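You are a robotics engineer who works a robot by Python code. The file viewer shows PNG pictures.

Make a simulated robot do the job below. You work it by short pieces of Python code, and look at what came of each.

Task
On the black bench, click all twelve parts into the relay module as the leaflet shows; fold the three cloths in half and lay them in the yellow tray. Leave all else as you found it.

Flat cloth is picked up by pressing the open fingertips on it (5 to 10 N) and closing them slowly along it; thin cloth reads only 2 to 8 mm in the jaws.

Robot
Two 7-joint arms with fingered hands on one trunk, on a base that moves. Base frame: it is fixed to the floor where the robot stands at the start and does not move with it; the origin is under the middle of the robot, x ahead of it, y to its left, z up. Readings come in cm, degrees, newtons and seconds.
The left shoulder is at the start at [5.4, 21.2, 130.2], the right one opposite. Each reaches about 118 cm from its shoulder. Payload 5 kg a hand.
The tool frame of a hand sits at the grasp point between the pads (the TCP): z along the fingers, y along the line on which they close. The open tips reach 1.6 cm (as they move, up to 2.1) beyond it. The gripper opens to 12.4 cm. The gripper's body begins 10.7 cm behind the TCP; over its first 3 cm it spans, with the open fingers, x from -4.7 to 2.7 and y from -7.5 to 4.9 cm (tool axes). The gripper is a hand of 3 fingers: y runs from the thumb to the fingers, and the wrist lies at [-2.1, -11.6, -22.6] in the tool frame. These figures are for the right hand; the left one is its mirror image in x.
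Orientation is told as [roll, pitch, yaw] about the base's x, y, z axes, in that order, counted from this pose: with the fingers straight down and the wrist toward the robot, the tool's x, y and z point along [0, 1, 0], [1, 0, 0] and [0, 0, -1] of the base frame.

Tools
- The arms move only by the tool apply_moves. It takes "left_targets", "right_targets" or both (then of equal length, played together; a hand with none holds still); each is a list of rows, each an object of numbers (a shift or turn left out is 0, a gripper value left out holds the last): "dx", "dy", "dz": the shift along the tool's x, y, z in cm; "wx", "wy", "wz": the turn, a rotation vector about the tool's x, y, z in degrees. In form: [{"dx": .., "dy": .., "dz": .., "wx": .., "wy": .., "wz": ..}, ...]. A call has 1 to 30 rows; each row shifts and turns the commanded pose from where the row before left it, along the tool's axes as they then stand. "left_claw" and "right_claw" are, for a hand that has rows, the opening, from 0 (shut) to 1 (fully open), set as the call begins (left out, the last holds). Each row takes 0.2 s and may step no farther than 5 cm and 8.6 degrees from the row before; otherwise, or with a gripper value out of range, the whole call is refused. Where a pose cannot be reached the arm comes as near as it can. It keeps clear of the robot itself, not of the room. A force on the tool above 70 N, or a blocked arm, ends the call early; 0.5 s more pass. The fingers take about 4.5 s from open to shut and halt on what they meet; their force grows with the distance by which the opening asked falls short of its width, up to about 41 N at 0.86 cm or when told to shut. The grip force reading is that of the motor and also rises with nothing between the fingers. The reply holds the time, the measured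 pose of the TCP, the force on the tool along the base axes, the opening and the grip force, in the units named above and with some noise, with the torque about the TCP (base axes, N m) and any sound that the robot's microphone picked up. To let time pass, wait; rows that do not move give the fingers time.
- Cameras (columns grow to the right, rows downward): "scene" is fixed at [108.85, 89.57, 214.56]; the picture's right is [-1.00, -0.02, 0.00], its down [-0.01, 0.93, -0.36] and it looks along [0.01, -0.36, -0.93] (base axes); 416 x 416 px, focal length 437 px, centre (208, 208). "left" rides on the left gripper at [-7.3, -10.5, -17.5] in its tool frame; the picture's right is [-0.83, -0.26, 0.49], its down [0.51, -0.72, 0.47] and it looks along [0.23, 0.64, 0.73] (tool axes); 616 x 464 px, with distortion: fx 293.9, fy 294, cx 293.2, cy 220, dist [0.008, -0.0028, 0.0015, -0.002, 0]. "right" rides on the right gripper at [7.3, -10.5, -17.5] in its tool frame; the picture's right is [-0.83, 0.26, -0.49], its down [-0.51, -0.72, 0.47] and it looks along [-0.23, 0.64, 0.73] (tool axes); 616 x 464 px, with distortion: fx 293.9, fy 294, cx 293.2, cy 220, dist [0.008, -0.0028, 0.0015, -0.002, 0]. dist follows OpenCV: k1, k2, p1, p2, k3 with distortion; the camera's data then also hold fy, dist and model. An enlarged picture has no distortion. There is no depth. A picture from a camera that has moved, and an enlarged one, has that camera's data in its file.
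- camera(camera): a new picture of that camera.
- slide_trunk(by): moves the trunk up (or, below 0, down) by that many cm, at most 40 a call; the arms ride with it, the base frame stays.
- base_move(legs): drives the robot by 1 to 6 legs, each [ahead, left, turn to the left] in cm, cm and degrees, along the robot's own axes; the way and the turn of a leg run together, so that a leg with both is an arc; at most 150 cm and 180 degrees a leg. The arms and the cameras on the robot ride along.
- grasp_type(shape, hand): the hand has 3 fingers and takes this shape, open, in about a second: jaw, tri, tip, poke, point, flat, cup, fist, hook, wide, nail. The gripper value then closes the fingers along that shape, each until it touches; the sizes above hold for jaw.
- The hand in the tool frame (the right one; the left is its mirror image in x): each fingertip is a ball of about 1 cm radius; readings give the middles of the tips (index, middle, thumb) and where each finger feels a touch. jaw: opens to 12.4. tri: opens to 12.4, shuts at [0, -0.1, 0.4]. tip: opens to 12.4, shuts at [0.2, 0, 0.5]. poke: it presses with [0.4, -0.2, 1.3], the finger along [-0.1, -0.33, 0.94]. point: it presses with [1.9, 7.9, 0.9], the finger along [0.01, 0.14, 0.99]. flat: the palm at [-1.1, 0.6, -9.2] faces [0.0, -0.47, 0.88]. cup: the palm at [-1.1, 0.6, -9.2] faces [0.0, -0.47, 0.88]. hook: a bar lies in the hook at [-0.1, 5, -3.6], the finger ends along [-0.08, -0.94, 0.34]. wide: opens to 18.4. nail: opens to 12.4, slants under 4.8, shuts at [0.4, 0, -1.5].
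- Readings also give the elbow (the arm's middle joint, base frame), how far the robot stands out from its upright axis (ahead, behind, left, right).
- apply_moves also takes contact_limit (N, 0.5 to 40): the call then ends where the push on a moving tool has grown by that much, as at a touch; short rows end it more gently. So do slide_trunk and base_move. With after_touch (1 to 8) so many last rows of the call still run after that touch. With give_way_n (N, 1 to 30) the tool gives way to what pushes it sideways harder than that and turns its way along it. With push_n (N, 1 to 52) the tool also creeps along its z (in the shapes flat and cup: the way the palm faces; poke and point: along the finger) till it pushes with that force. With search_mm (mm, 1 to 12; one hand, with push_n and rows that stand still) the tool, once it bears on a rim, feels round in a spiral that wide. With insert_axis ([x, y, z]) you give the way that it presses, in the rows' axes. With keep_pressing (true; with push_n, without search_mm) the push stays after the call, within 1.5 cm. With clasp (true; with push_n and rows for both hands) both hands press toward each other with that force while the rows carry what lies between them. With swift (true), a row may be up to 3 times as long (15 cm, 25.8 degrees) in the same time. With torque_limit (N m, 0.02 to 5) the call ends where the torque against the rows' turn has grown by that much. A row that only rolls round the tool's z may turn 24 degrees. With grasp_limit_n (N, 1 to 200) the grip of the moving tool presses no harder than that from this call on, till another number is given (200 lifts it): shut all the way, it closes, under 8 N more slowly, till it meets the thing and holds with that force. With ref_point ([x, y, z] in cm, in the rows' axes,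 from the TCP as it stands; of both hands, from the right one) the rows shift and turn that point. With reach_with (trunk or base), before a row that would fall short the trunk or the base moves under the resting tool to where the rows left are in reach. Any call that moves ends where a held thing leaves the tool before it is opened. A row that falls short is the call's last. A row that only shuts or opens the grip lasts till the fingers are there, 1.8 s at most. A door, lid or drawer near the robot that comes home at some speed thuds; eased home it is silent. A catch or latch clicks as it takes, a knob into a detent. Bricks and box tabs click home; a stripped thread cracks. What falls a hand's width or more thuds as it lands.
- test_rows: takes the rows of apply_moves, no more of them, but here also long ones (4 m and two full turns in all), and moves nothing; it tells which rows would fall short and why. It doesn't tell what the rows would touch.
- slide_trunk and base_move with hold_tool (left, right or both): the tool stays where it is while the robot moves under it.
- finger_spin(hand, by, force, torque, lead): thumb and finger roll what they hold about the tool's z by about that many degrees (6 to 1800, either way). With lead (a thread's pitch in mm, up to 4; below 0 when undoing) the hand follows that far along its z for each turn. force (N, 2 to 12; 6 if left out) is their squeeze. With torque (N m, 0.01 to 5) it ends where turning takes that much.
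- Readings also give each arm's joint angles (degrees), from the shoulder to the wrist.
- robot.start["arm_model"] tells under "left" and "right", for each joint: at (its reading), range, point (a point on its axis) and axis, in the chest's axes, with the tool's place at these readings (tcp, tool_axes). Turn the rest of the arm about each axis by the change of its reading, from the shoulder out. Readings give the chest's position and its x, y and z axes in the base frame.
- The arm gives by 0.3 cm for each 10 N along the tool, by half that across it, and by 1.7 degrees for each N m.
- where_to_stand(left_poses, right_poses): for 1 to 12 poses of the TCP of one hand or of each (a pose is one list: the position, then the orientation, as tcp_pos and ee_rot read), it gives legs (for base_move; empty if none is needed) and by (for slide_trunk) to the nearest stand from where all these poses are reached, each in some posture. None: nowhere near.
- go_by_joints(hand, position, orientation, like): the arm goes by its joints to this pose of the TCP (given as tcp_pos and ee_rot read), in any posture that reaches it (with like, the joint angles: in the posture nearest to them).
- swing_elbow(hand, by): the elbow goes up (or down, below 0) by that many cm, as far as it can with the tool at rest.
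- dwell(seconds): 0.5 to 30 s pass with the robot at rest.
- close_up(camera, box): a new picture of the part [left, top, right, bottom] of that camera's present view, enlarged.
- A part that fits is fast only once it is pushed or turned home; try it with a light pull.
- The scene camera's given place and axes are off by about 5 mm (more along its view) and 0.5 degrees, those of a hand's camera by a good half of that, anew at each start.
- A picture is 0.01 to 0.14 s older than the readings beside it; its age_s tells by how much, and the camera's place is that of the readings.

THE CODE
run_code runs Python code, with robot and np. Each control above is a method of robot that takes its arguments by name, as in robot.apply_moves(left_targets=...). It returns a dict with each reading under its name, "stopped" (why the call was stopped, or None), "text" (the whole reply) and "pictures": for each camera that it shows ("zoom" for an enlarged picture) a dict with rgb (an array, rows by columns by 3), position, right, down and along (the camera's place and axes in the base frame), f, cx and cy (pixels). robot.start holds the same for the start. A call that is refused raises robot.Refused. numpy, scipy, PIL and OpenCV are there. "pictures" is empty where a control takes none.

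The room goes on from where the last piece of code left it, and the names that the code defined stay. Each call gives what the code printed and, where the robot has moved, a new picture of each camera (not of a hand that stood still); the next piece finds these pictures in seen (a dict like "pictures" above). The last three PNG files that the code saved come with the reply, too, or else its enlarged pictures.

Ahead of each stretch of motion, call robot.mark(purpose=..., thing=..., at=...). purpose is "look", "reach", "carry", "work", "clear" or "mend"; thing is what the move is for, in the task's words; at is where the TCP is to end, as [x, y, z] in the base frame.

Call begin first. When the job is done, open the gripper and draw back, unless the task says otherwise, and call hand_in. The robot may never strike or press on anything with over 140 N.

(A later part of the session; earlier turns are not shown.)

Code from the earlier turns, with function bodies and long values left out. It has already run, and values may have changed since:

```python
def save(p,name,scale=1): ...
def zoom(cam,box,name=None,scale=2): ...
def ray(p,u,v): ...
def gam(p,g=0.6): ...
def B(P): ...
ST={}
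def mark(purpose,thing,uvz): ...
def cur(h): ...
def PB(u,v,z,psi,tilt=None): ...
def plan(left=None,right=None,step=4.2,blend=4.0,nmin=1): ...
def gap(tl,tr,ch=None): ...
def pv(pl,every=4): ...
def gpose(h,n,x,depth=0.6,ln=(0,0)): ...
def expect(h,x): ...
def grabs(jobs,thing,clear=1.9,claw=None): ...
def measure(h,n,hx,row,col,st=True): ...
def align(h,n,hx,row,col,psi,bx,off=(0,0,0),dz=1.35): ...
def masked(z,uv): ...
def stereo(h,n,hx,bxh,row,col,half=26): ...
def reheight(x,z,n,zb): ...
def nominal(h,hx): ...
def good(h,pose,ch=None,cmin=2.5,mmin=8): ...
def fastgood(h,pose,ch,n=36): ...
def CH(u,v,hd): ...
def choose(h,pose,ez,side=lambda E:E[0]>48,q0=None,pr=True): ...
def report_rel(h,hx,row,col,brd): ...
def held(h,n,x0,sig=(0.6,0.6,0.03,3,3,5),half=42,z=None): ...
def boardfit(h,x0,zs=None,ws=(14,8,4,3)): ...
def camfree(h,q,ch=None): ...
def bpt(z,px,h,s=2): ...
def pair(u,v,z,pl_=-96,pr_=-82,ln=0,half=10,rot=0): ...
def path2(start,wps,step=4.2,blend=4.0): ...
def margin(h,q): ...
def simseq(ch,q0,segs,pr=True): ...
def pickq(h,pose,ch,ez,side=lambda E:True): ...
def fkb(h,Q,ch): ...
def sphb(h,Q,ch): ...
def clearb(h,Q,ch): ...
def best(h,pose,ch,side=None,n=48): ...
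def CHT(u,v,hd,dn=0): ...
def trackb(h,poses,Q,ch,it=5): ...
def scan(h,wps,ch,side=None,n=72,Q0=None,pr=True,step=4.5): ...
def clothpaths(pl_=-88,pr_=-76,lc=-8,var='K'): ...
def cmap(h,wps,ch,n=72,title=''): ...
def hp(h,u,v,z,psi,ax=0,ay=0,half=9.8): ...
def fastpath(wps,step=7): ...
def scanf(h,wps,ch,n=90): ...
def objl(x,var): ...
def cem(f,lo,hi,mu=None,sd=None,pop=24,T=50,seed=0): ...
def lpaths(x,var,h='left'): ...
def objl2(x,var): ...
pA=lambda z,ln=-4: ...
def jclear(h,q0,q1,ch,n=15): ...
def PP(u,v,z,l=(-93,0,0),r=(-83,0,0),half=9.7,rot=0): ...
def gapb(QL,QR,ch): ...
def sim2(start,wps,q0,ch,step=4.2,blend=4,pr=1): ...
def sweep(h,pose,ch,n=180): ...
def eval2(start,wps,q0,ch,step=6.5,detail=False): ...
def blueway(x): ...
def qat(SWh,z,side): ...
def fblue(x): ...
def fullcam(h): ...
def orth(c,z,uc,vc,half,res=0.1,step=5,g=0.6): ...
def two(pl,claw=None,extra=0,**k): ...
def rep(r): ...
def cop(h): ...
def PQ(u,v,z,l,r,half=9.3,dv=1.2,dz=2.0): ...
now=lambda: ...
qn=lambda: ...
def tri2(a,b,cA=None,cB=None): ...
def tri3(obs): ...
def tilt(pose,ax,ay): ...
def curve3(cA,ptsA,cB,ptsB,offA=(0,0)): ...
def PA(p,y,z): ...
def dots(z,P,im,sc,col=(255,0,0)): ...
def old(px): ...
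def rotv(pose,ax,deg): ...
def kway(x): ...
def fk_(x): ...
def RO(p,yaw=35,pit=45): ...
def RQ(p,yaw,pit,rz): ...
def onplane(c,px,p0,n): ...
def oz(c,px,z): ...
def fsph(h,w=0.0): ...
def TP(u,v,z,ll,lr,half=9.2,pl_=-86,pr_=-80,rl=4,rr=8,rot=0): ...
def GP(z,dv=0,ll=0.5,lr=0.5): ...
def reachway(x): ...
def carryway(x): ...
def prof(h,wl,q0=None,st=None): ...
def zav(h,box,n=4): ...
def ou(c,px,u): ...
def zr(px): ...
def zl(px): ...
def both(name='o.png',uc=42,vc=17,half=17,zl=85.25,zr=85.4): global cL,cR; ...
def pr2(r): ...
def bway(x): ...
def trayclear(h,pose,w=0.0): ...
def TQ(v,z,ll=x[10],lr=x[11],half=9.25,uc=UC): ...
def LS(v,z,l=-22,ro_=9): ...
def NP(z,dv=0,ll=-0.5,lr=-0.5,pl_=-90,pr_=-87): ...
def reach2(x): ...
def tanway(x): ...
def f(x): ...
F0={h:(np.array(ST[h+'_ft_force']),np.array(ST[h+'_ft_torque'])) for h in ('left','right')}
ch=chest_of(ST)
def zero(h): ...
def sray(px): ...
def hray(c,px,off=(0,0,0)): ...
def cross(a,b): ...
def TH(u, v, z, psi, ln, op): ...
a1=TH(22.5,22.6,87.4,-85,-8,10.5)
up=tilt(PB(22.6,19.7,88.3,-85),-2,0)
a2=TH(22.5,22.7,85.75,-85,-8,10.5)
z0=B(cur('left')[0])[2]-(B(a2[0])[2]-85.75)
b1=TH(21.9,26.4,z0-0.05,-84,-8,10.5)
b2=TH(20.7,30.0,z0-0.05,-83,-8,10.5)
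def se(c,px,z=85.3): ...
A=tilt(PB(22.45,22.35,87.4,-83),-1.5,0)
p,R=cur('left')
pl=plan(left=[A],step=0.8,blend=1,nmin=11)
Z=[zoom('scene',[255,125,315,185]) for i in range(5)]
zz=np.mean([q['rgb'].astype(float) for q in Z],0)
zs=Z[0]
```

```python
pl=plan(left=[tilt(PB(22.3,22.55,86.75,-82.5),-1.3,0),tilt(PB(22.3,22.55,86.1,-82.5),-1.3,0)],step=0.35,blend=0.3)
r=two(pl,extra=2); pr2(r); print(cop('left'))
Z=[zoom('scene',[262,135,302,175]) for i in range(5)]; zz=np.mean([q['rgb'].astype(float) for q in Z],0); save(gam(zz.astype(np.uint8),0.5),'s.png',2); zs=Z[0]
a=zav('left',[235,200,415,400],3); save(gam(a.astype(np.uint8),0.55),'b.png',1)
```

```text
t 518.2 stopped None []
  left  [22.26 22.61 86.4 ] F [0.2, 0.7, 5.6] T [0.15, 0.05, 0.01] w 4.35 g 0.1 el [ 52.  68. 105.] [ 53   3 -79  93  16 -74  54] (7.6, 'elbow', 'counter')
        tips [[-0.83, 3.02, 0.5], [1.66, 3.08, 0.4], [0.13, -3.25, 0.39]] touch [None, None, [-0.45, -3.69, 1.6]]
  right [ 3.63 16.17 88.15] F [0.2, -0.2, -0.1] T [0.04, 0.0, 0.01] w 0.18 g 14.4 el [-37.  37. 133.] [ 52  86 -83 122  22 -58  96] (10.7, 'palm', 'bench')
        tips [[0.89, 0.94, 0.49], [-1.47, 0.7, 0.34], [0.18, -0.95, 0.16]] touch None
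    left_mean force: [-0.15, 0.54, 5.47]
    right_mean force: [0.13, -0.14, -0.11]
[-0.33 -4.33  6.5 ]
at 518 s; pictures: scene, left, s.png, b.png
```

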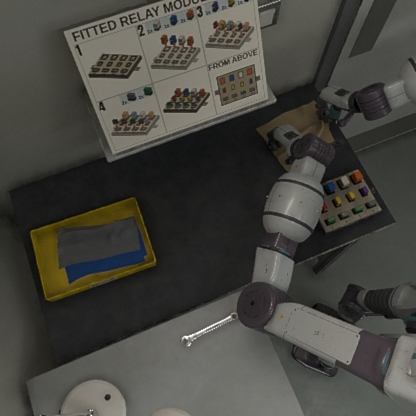

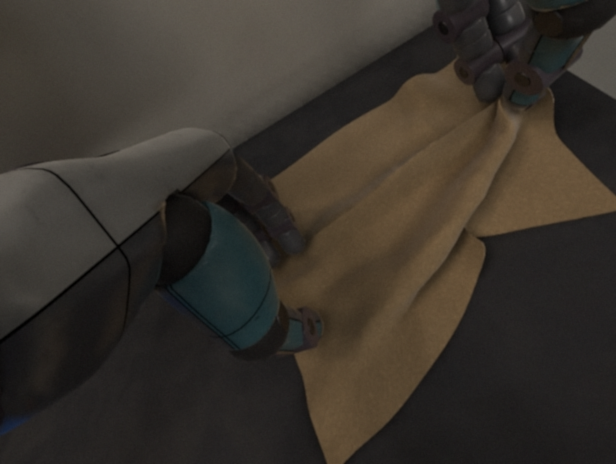

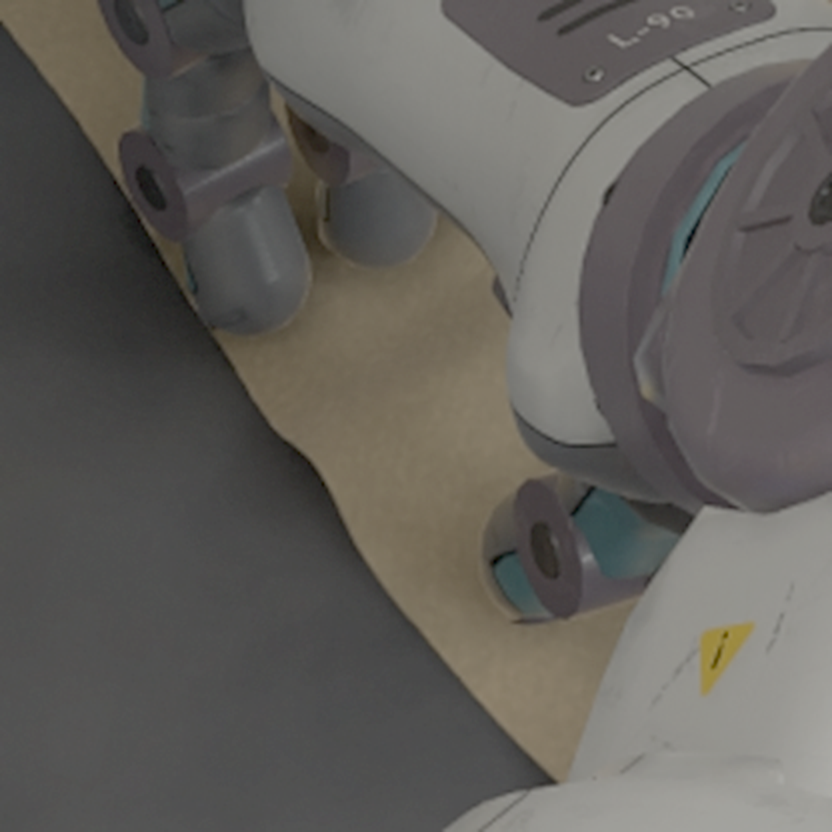

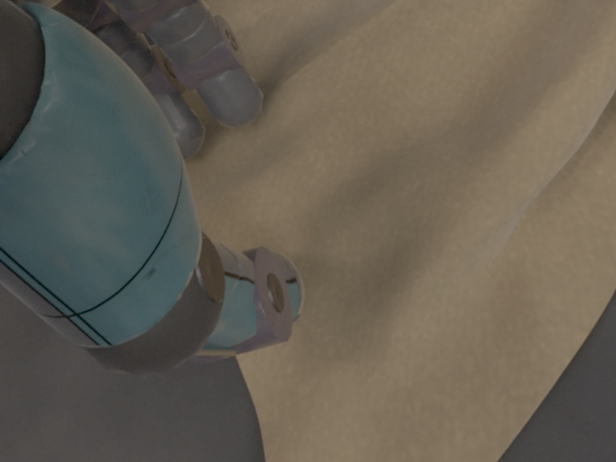

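```python
mark('work','tan cloth',[22.3,22.55,86.3])
pl=plan(left=[tilt(PB(22.3,22.55,86.05,-82.5),1.2,0)],step=0.35,blend=0.3)
r=two(pl,extra=2); pr2(r); print(cop('left'))
```

```text
t 520.3 stopped None []
  left  [22.27 22.52 86.38] F [0.1, 0.7, 13.0] T [-0.01, -0.04, -0.07] w 4.02 g 0.1 el [ 52.  68. 105.] [ 53   3 -78  92  18 -75  53] (7.7, 'elbow', 'counter')
        tips [[-0.78, 3.08, 0.48], [1.66, 3.08, 0.4], [-0.01, -3.32, 0.38]] touch [None, None, [-0.36, -3.61, 1.67]]
  right [ 3.64 16.23 88.19] F [0.1, -0.3, -0.1] T [0.04, -0.01, 0.03] w 0.18 g 13.7 el [-37.  37. 133.] [ 52  86 -83 122  22 -58  96] (10.7, 'palm', 'bench')
        tips [[0.89, 0.94, 0.49], [-1.47, 0.7, 0.34], [0.18, -0.95, 0.16]] touch None
    left_mean force: [0.36, 1.28, 13.17]
    right_mean force: [0.15, -0.22, -0.02]
[-0.15 -0.68 13.9 ]
at 520 s; pictures: scene, left
```

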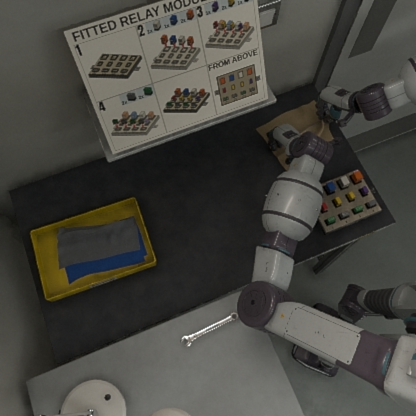

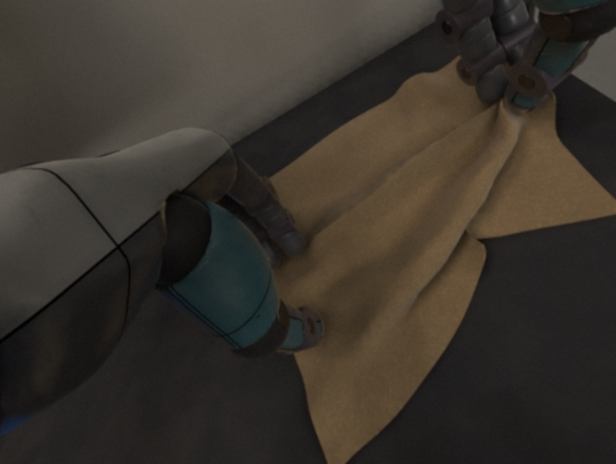

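```python
r=robot.apply_moves(left_targets=[{'dz':-0.22,'wx':0.3},{},{}]); rep(r); print(cop('left'))
if 4<cop('left')[2]<9.5 and abs(cop('left')[1])<1.8:
    r=robot.apply_moves(left_targets=[{}]*6,left_claw=2.4/12.4,grasp_limit_n=7); rep(r); print(cop('left'))
Z=[zoom('scene',[262,135,302,175]) for i in range(5)]; zz=np.mean([q['rgb'].astype(float) for q in Z],0); save(gam(zz.astype(np.uint8),0.5),'s.png',2); zs=Z[0]
a=zav('left',[235,200,415,400],3); save(gam(a.astype(np.uint8),0.55),'b.png',1)
both(uc=14.5,vc=20,half=17)
```

```text
t 521.3 stopped None []
  left  [22.25 22.5  86.35] F [-2.3, 0.3, 6.7] T [-0.32, -0.1, -0.02] w 4.46 g 0.0 el [ 51.  67. 105.] [ 54   2 -78  92  18 -75  53] (7.7, 'elbow', 'counter')
        tips [[-0.78, 3.08, 0.48], [1.59, 3.19, 0.48], [0.02, -3.16, 0.32]] touch [[-1.35, 3.18, 1.62], None, None]
  right [ 3.61 16.17 88.21] F [0.2, -0.3, -0.2] T [0.04, 0.0, 0.01] w 0.18 g 13.8 el [-37.  37. 133.] [ 53  86 -83 122  22 -58  96] (10.7, 'palm', 'bench')
        tips [[0.89, 0.94, 0.49], [-1.47, 0.7, 0.34], [0.18, -0.95, 0.16]] touch None
[-1.26  2.84  7.58]
at 521 s; pictures: scene, left, s.png, b.png, o.png
```

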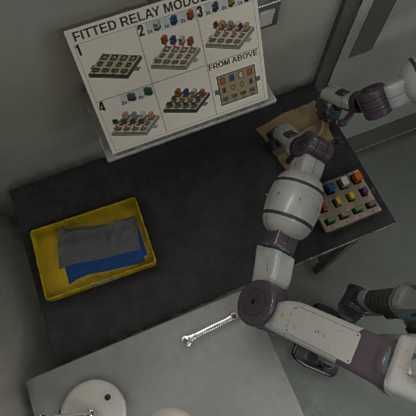

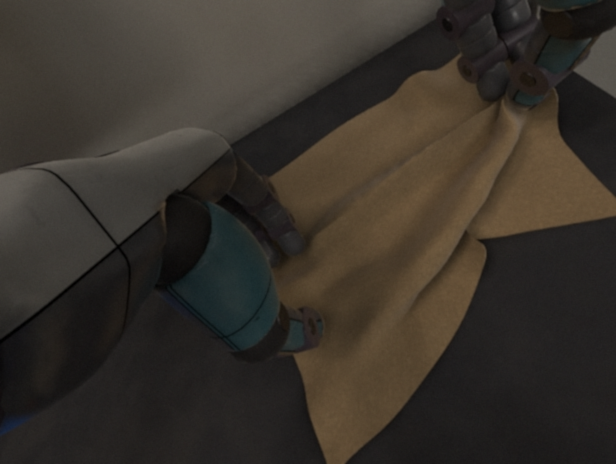

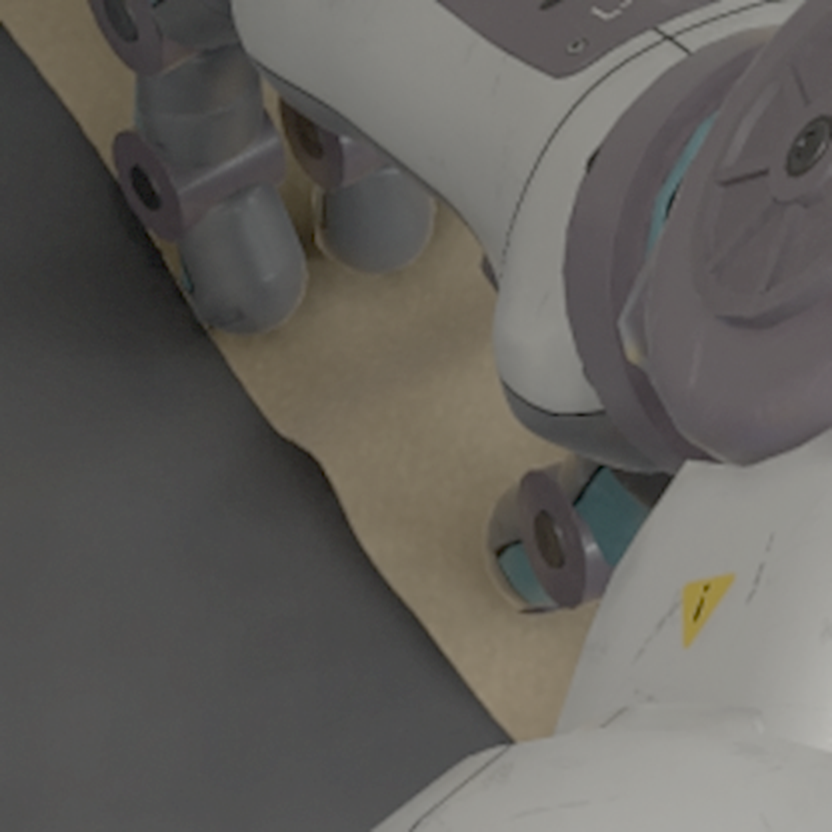

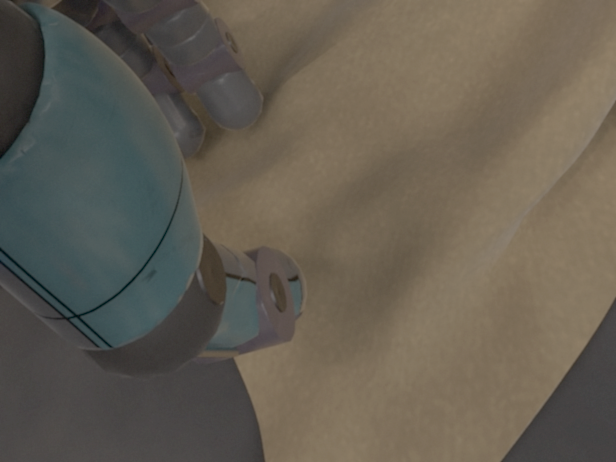

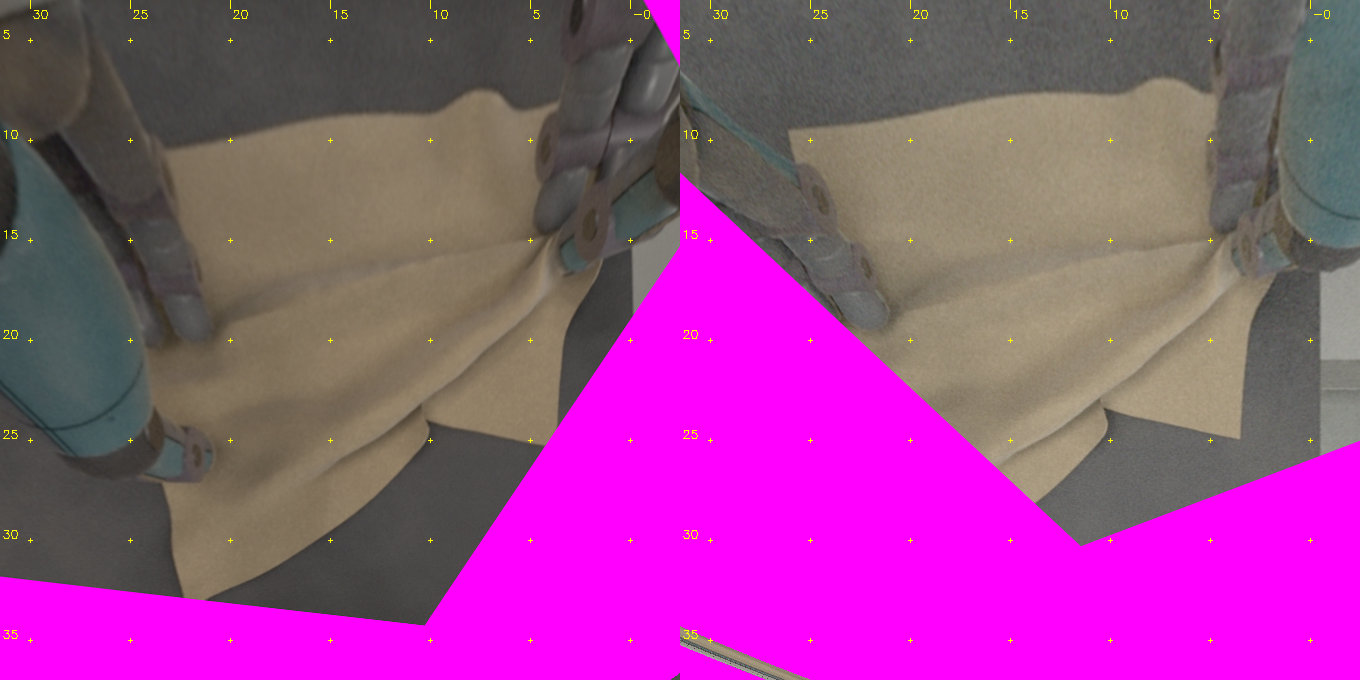

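```python
r=robot.apply_moves(left_targets=[{'wx':-0.7},{},{}]); rep(r); c=cop('left'); print(c)
if 4<c[2]<10 and -2.6<c[1]<2.0:
    r=robot.apply_moves(left_targets=[{}]*6,left_claw=2.4/12.4,grasp_limit_n=7); rep(r); print(cop('left'))
Z=[zoom('scene',[262,135,302,175]) for i in range(5)]; zz=np.mean([q['rgb'].astype(float) for q in Z],0); save(gam(zz.astype(np.uint8),0.5),'s.png',2); zs=Z[0]
a=zav('left',[235,200,415,400],3); save(gam(a.astype(np.uint8),0.55),'b.png',1)
both(uc=14.5,vc=20,half=17)
```

```text
t 522.4 stopped None []
  left  [22.3  22.56 86.36] F [-2.0, 0.7, 8.5] T [-0.05, -0.01, 0.06] w 3.71 g 1.3 el [ 52.  68. 105.] [ 53   3 -78  92  18 -75  53] (7.7, 'elbow', 'counter')
        tips [[-0.87, 2.68, 0.46], [1.55, 2.85, 0.52], [-0.11, -3.02, 0.4]] touch None
  right [ 3.63 16.18 88.19] F [0.1, -0.1, -0.2] T [0.01, -0.03, 0.01] w 0.18 g 13.9 el [-37.  37. 133.] [ 52  86 -83 122  22 -58  96] (10.7, 'palm', 'bench')
        tips [[0.89, 0.94, 0.49], [-1.47, 0.7, 0.34], [0.18, -0.95, 0.16]] touch None
[-0.44 -0.63  9.38]
t 524.2 stopped None []
  left  [22.35 22.3  86.35] F [2.3, -3.8, 7.0] T [-0.39, -0.18, 0.1] w 2.22 g 2.3 el [ 52.  68. 105.] [ 53   3 -78  92  17 -75  54] (7.6, 'elbow', 'counter')
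        tips [[-1.0, 2.23, 0.5], [1.53, 2.03, 0.31], [-0.17, -1.57, 0.22]] touch [[-1.38, 2.38, 1.6], None, None]
  right [ 3.62 16.14 88.14] F [0.1, 0.0, -0.2] T [-0.02, -0.01, 0.0] w 0.18 g 14.0 el [-37.  37. 133.] [ 52  86 -83 122  22 -58  96] (10.6, 'palm', 'bench')
        tips [[0.89, 0.94, 0.49], [-1.47, 0.7, 0.34], [0.18, -0.95, 0.16]] touch None
[-1.15  2.87  7.9 ]
at 524 s; pictures: scene, left, s.png, b.png, o.png
```

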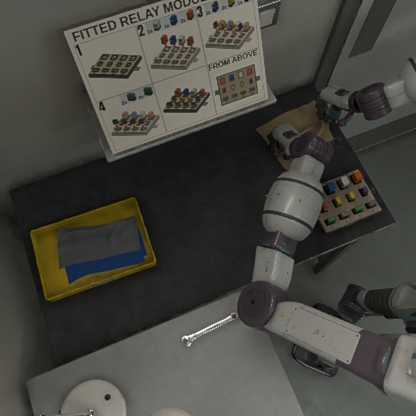

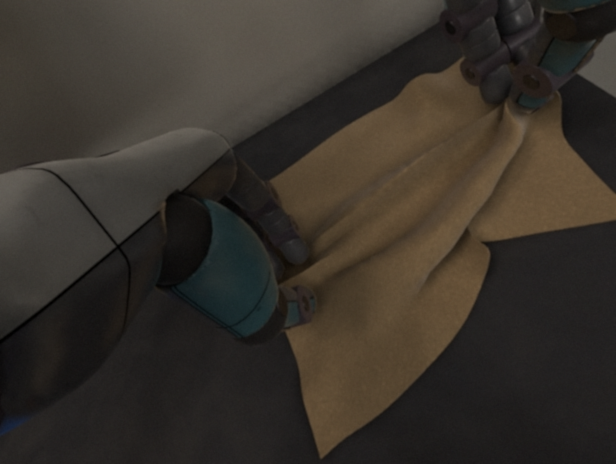

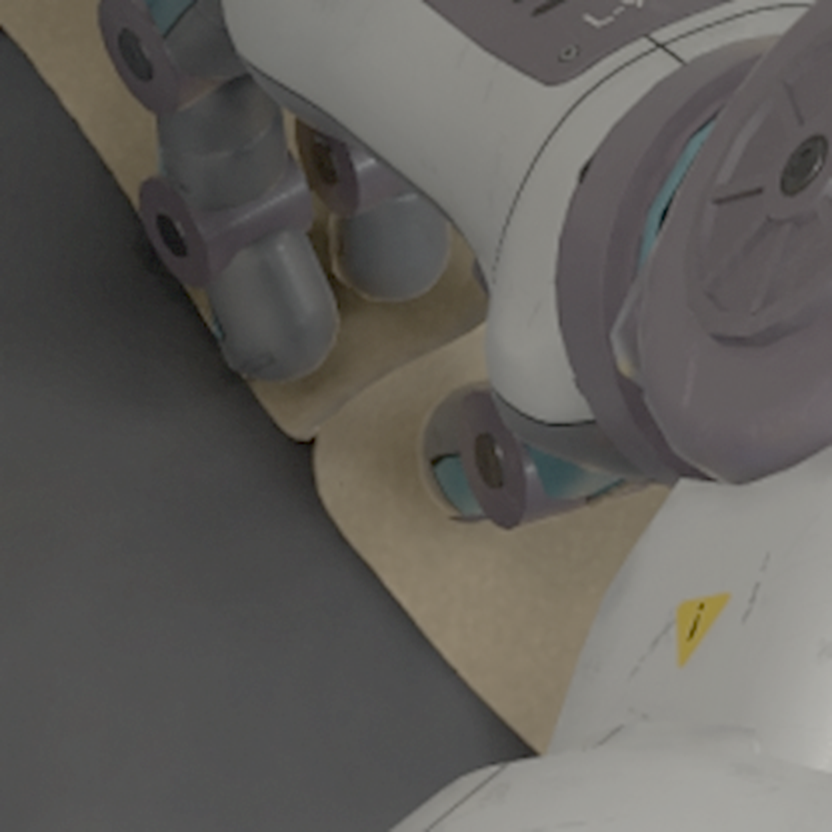

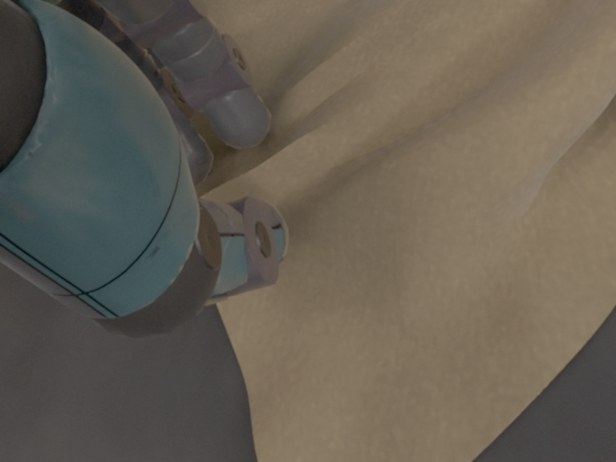

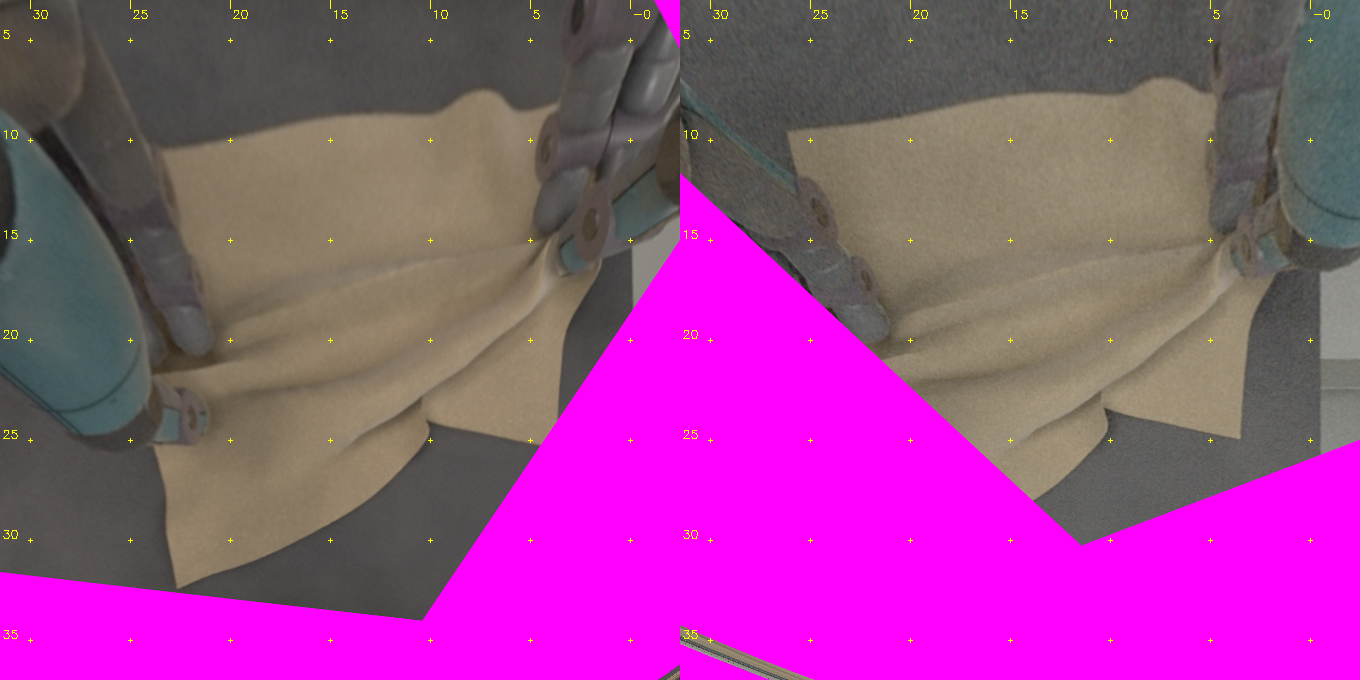

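```python
p,R=cur('left'); th=B(p+R@np.array([0,-2.0,0.37])); print(th)
mark('work','tan cloth',[22.55,20.9,86.5])
t1=TH(th[0],th[1],th[2]+0.12,-82.5,-5.5,2.0)
pl=plan(left=[t1],step=0.5,blend=0.3,nmin=2); r=two(pl,extra=1,push_n=4); print(cop('left'))
p,R=cur('left'); th=B(p+R@np.array([0,-2.0,0.37])); print(th)
t2=TH(th[0]+0.2,th[1]-1.3,th[2],-83.5,-5.5,2.0)
pl=plan(left=[t2],step=0.3,blend=0.3,nmin=4); r=two(pl,extra=1,push_n=4); print(cop('left'))
Z=[zoom('scene',[262,135,302,175]) for i in range(5)]; zz=np.mean([q['rgb'].astype(float) for q in Z],0); save(gam(zz.astype(np.uint8),0.5),'s.png',2); zs=Z[0]
a=zav('left',[235,200,415,400],3); save(gam(a.astype(np.uint8),0.55),'b.png',1)
both(uc=14.5,vc=20,half=17)
```

```text
[22.08 24.28 85.98]
t 526.4 stopped None []
  left  [22.34 22.57 86.47] F [-0.8, 0.7, 5.0] T [0.02, 0.01, 0.04] w 2.21 g 0.8 el [ 52.  69. 104.] [ 52   4 -80  95  12 -73  56] (6.9, 'elbow', 'counter')
        tips [[-0.87, 1.99, 0.55], [1.43, 2.08, 0.51], [-0.01, -1.94, 0.35]] touch [None, None, [-0.49, -2.44, 1.57]]
  right [ 3.62 16.17 88.19] F [0.0, 0.2, -0.2] T [-0.04, -0.03, 0.0] w 0.18 g 14.3 el [-37.  37. 133.] [ 52  86 -83 122  22 -58  96] (10.7, 'palm', 'bench')
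        tips [[0.89, 0.94, 0.49], [-1.47, 0.7, 0.34], [0.18, -0.95, 0.16]] touch None
[-0.67 -2.49  5.93]
[22.08 24.51 85.94]
t 528.2 stopped stopped in row 7 (left hand): the held thing left the tool; the commanded pose is now the measured one []
  left  [22.5  21.63 86.61] F [-0.4, 0.4, -0.7] T [-0.12, -0.07, 0.03] w 2.29 g 0.0 el [ 52.  69. 105.] [ 53   4 -79  94  12 -72  54] (7.1, 'elbow', 'counter')
        tips [[-0.91, 2.06, 0.43], [1.51, 2.2, 0.49], [-0.05, -2.31, 0.4]] touch None
  right [ 3.65 16.1  88.17] F [-0.1, 0.3, -0.2] T [-0.06, -0.04, 0.0] w 0.18 g 14.1 el [-37.  37. 133.] [ 53  86 -83 122  22 -58  96] (10.7, 'palm', 'bench')
        tips [[0.89, 0.94, 0.49], [-1.47, 0.7, 0.34], [0.18, -0.95, 0.16]] touch None
[-21.28   6.5    0.22]
at 528 s; pictures: scene, left, s.png, b.png, o.png
```

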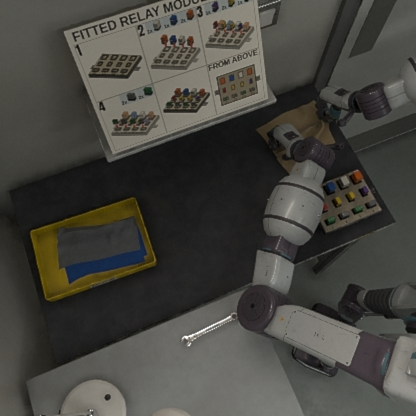

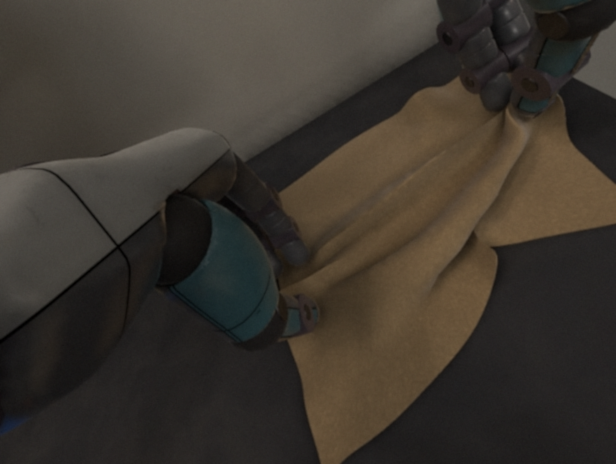

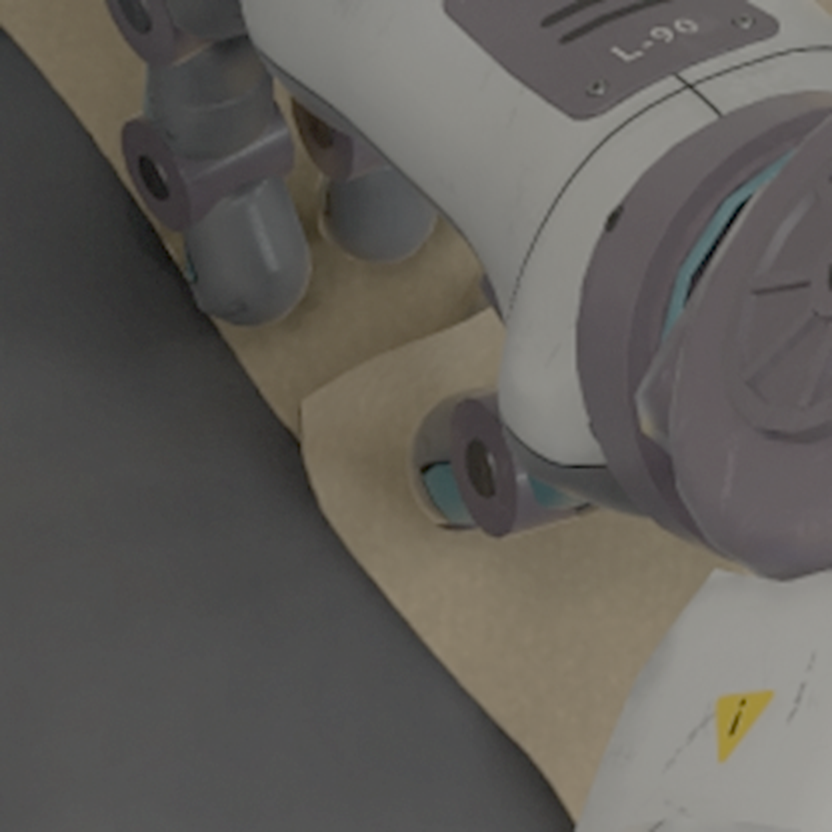

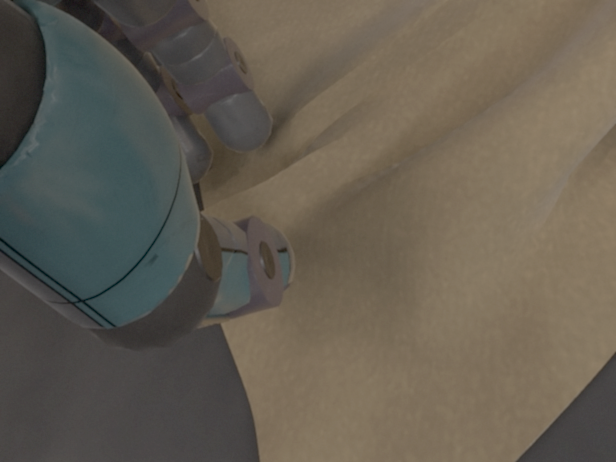

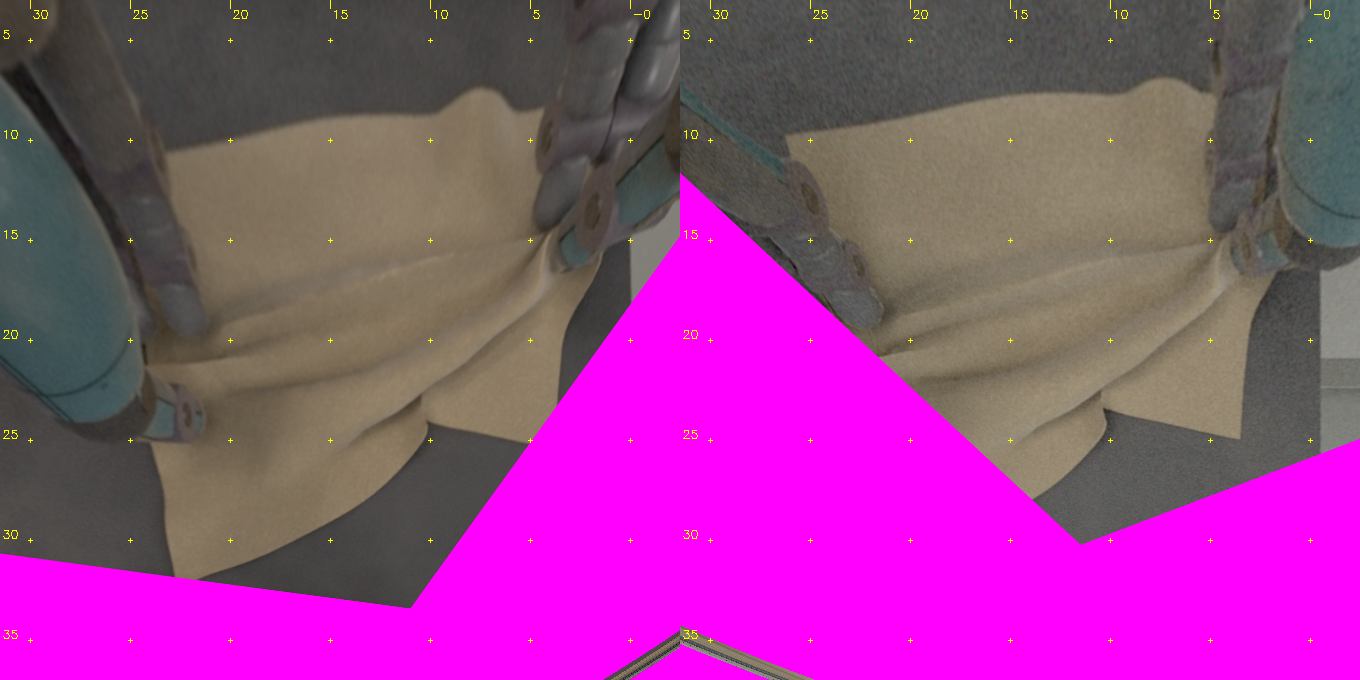

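```python
F0['left']=(np.array(ST['left_ft_force']),np.array(ST['left_ft_torque']))
mark('work','tan cloth',[22.3,23.2,86.5])
pl=plan(left=[tilt(PB(22.55,21.5,86.62,-82.5),0,-1.5),tilt(PB(22.55,21.5,86.38,-82.5),4.5,-2.5)],step=0.5,blend=0.2,nmin=3); r=two(pl,extra=2); print(cop('left'))
p,R=cur('left'); q=B(p)
pl=plan(left=[tilt(PB(q[0]-0.25,q[1]+1.8,q[2],-82),4.5,-2.5)],step=0.3,blend=0.3,nmin=5); r=two(pl,extra=1,push_n=3.5); print(cop('left'))
def look(box=[262,135,302,175]):
    global zs
    Z=[zoom('scene',box) for i in range(6)]; zz=np.mean([q['rgb'].astype(float) for q in Z],0); save(gam(zz.astype(np.uint8),0.5),'s.png',2); zs=Z[0]
    a=zav('left',[235,200,415,400],3); save(gam(a.astype(np.uint8),0.55),'b.png',1)
    both(uc=14.5,vc=20,half=17)
look()
```

```text
t 531.4 stopped None []
  left  [22.42 21.46 86.51] F [0.1, -0.6, 1.8] T [-0.18, -0.15, 0.03] w 2.3 g 0.0 el [ 51.  67. 106.] [ 54   1 -76  89  23 -75  50] (8.1, 'elbow', 'counter')
        tips [[-0.91, 2.06, 0.43], [1.51, 2.2, 0.49], [-0.05, -2.31, 0.4]] touch None
  right [ 3.62 16.15 88.12] F [-0.1, 0.2, -0.1] T [-0.04, -0.04, 0.01] w 0.18 g 14.2 el [-37.  37. 133.] [ 52  86 -83 122  22 -58  96] (10.6, 'palm', 'bench')
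        tips [[0.89, 0.94, 0.49], [-1.47, 0.7, 0.34], [0.18, -0.95, 0.16]] touch None
[1.6  3.05 2.57]
t 533.9 stopped None []
  left  [22.26 23.22 86.54] F [1.7, -2.4, 5.2] T [-0.15, -0.26, -0.01] w 2.3 g 0.2 el [ 51.  68. 105.] [ 53   3 -76  92  22 -77  52] (7.5, 'elbow', 'counter')
        tips [[-0.83, 2.03, 0.59], [1.51, 2.2, 0.49], [-0.05, -2.31, 0.4]] touch None
  right [ 3.62 16.15 88.14] F [0.0, 0.3, 0.0] T [-0.04, -0.01, -0.01] w 0.18 g 14.3 el [-37.  37. 133.] [ 52  86 -83 122  22 -58  96] (10.6, 'palm', 'bench')
        tips [[0.89, 0.94, 0.49], [-1.47, 0.7, 0.34], [0.18, -0.95, 0.16]] touch None
[2.41 1.25 6.16]
at 534 s; pictures: scene, left, s.png, b.png, o.png
```

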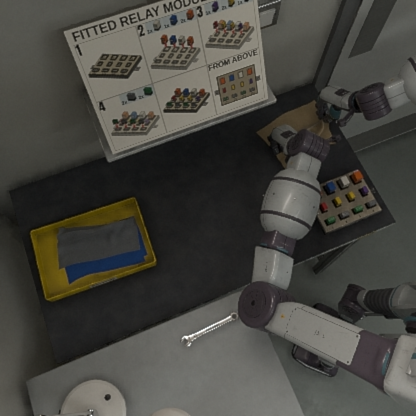

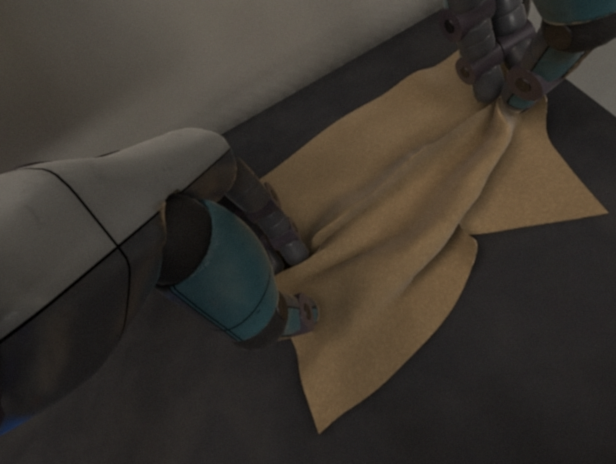

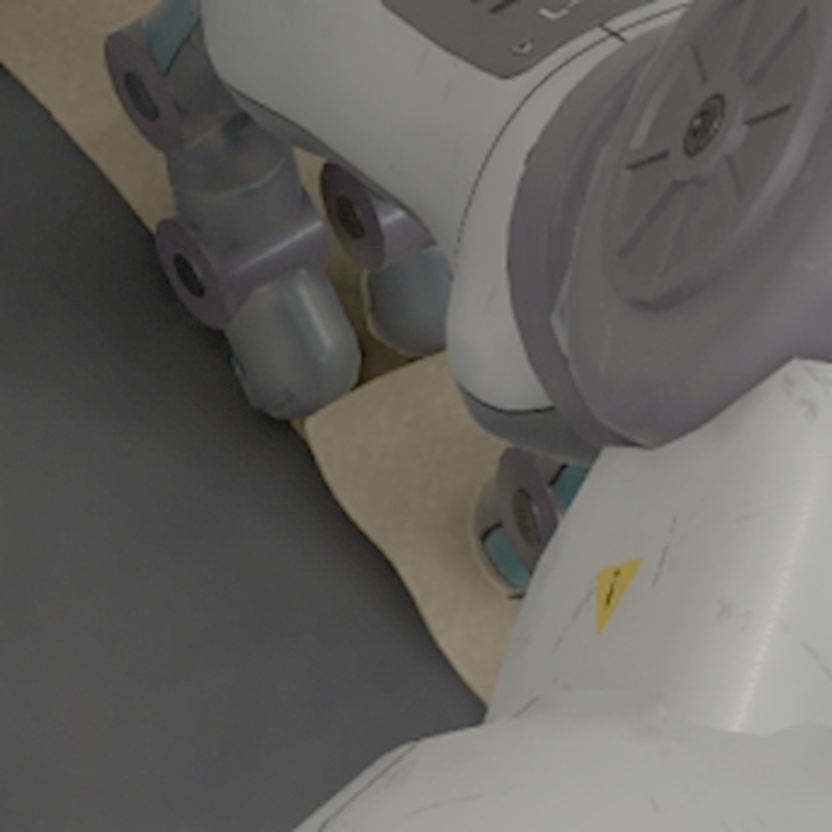

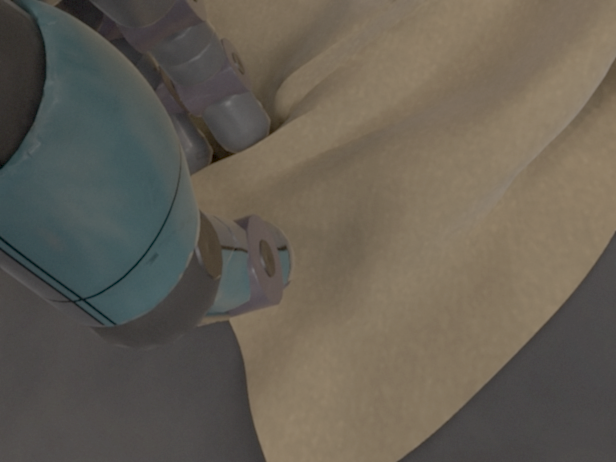

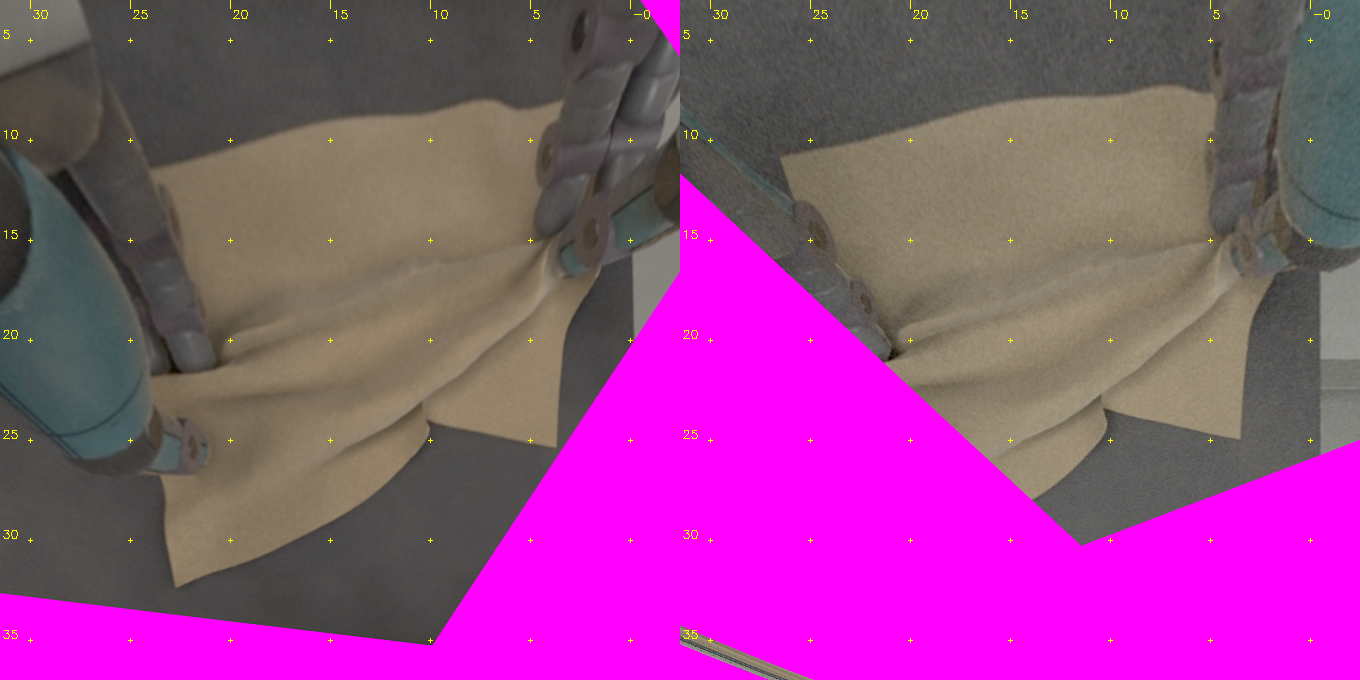

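```python
p,R=cur('left'); q=B(p); print(q)
mark('work','tan cloth',[22.3,23.1,86.4])
pl=plan(left=[tilt(PB(q[0]+0.05,q[1]-0.1,q[2]+0.02,-82),-2.5,-2.0)],step=0.5,blend=0.2,nmin=3); r=two(pl,extra=3,push_n=6); print(cop('left'))
Z=[zoom('scene',[262,135,302,175]) for i in range(6)]; zz=np.mean([q['rgb'].astype(float) for q in Z],0); save(gam(zz.astype(np.uint8),0.5),'s.png',2); zs=Z[0]
```

```text
[22.26 23.22 86.54]
t 536.9 stopped None []
  left  [22.23 23.22 86.45] F [0.1, 0.9, 5.6] T [0.03, 0.02, 0.01] w 2.22 g 0.0 el [ 52.  69. 104.] [ 51   4 -77  95  15 -73  54] (6.3, 'elbow', 'counter')
        tips [[-0.83, 2.03, 0.59], [1.51, 2.2, 0.49], [-0.05, -2.31, 0.4]] touch [None, None, [-0.57, -2.7, 1.65]]
  right [ 3.63 16.16 88.18] F [0.1, 0.1, -0.2] T [-0.03, -0.01, -0.01] w 0.18 g 13.8 el [-37.  37. 133.] [ 52  86 -83 122  22 -58  96] (10.7, 'palm', 'bench')
        tips [[0.89, 0.94, 0.49], [-1.47, 0.7, 0.34], [0.18, -0.95, 0.16]] touch None
[-0.1  -2.79  6.32]
at 537 s; pictures: scene, left, s.png
```

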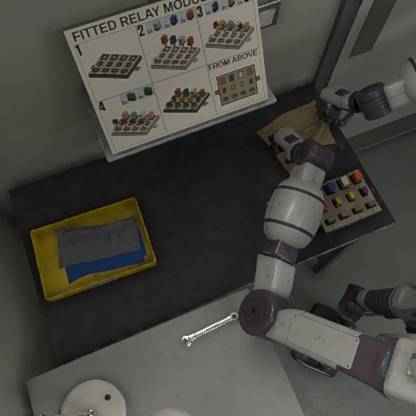

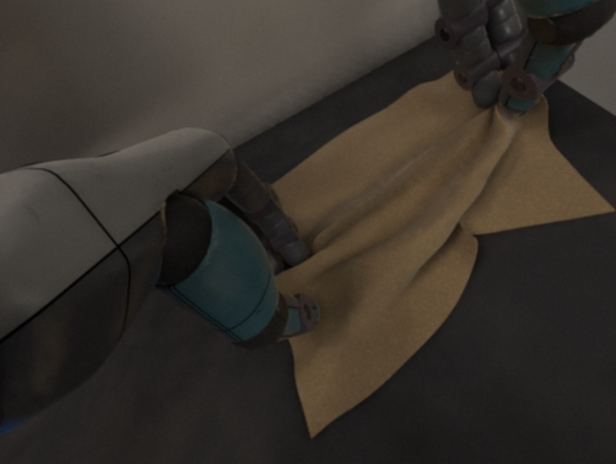

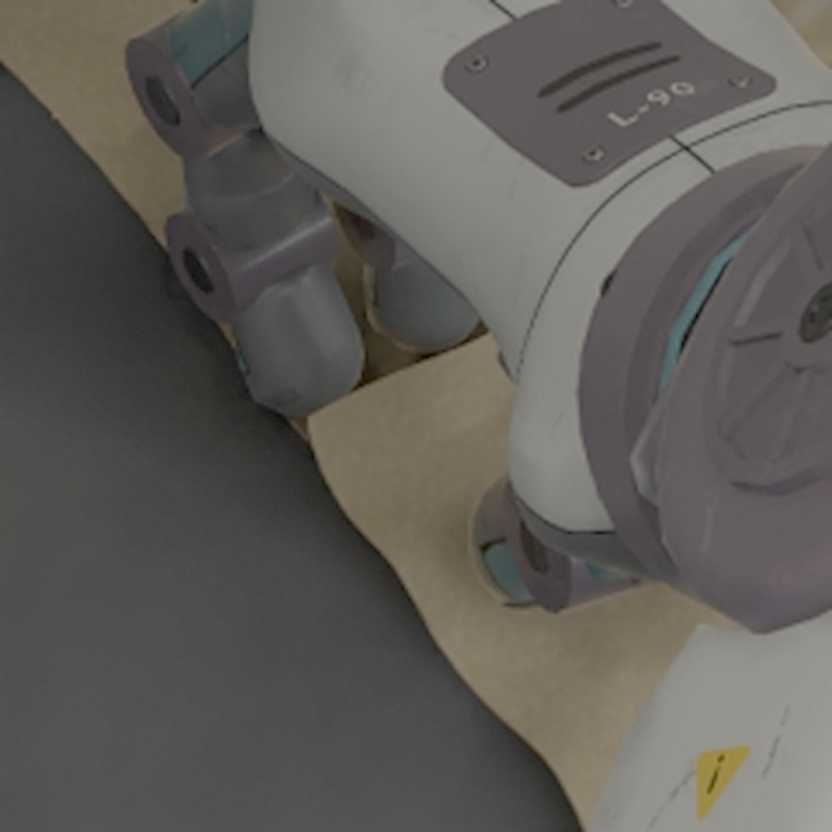

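```python
r=robot.apply_moves(left_targets=[{'dz':0.03}]*3+[{}]*2,left_claw=1.25/12.4,grasp_limit_n=7.5); rep(r); print(cop('left'))
look([267,143,297,173])
a=zav('left',[255,235,355,335],4); save(gam(a.astype(np.uint8),0.55),'b.png',2)
```

```text
t 538.9 stopped None []
  left  [22.2  23.27 86.29] F [-0.2, 0.0, 4.5] T [-0.04, -0.05, 0.04] w 1.02 g 1.3 el [ 52.  70. 104.] [ 51   4 -78  95  14 -73  54] (6.2, 'elbow', 'counter')
        tips [[-0.86, 1.14, 0.4], [1.52, 1.48, 0.55], [-0.05, -1.17, 0.2]] touch [None, None, [-0.41, -1.57, 1.58]]
  right [ 3.62 16.15 88.17] F [0.2, 0.2, -0.1] T [-0.02, 0.01, -0.01] w 0.18 g 13.7 el [-37.  37. 133.] [ 52  86 -83 122  22 -58  96] (10.6, 'palm', 'bench')
        tips [[0.89, 0.94, 0.49], [-1.47, 0.7, 0.34], [0.18, -0.95, 0.16]] touch None
[ 0.55 -1.7   5.17]
at 539 s; pictures: scene, left, s.png, o.png, b.png
```

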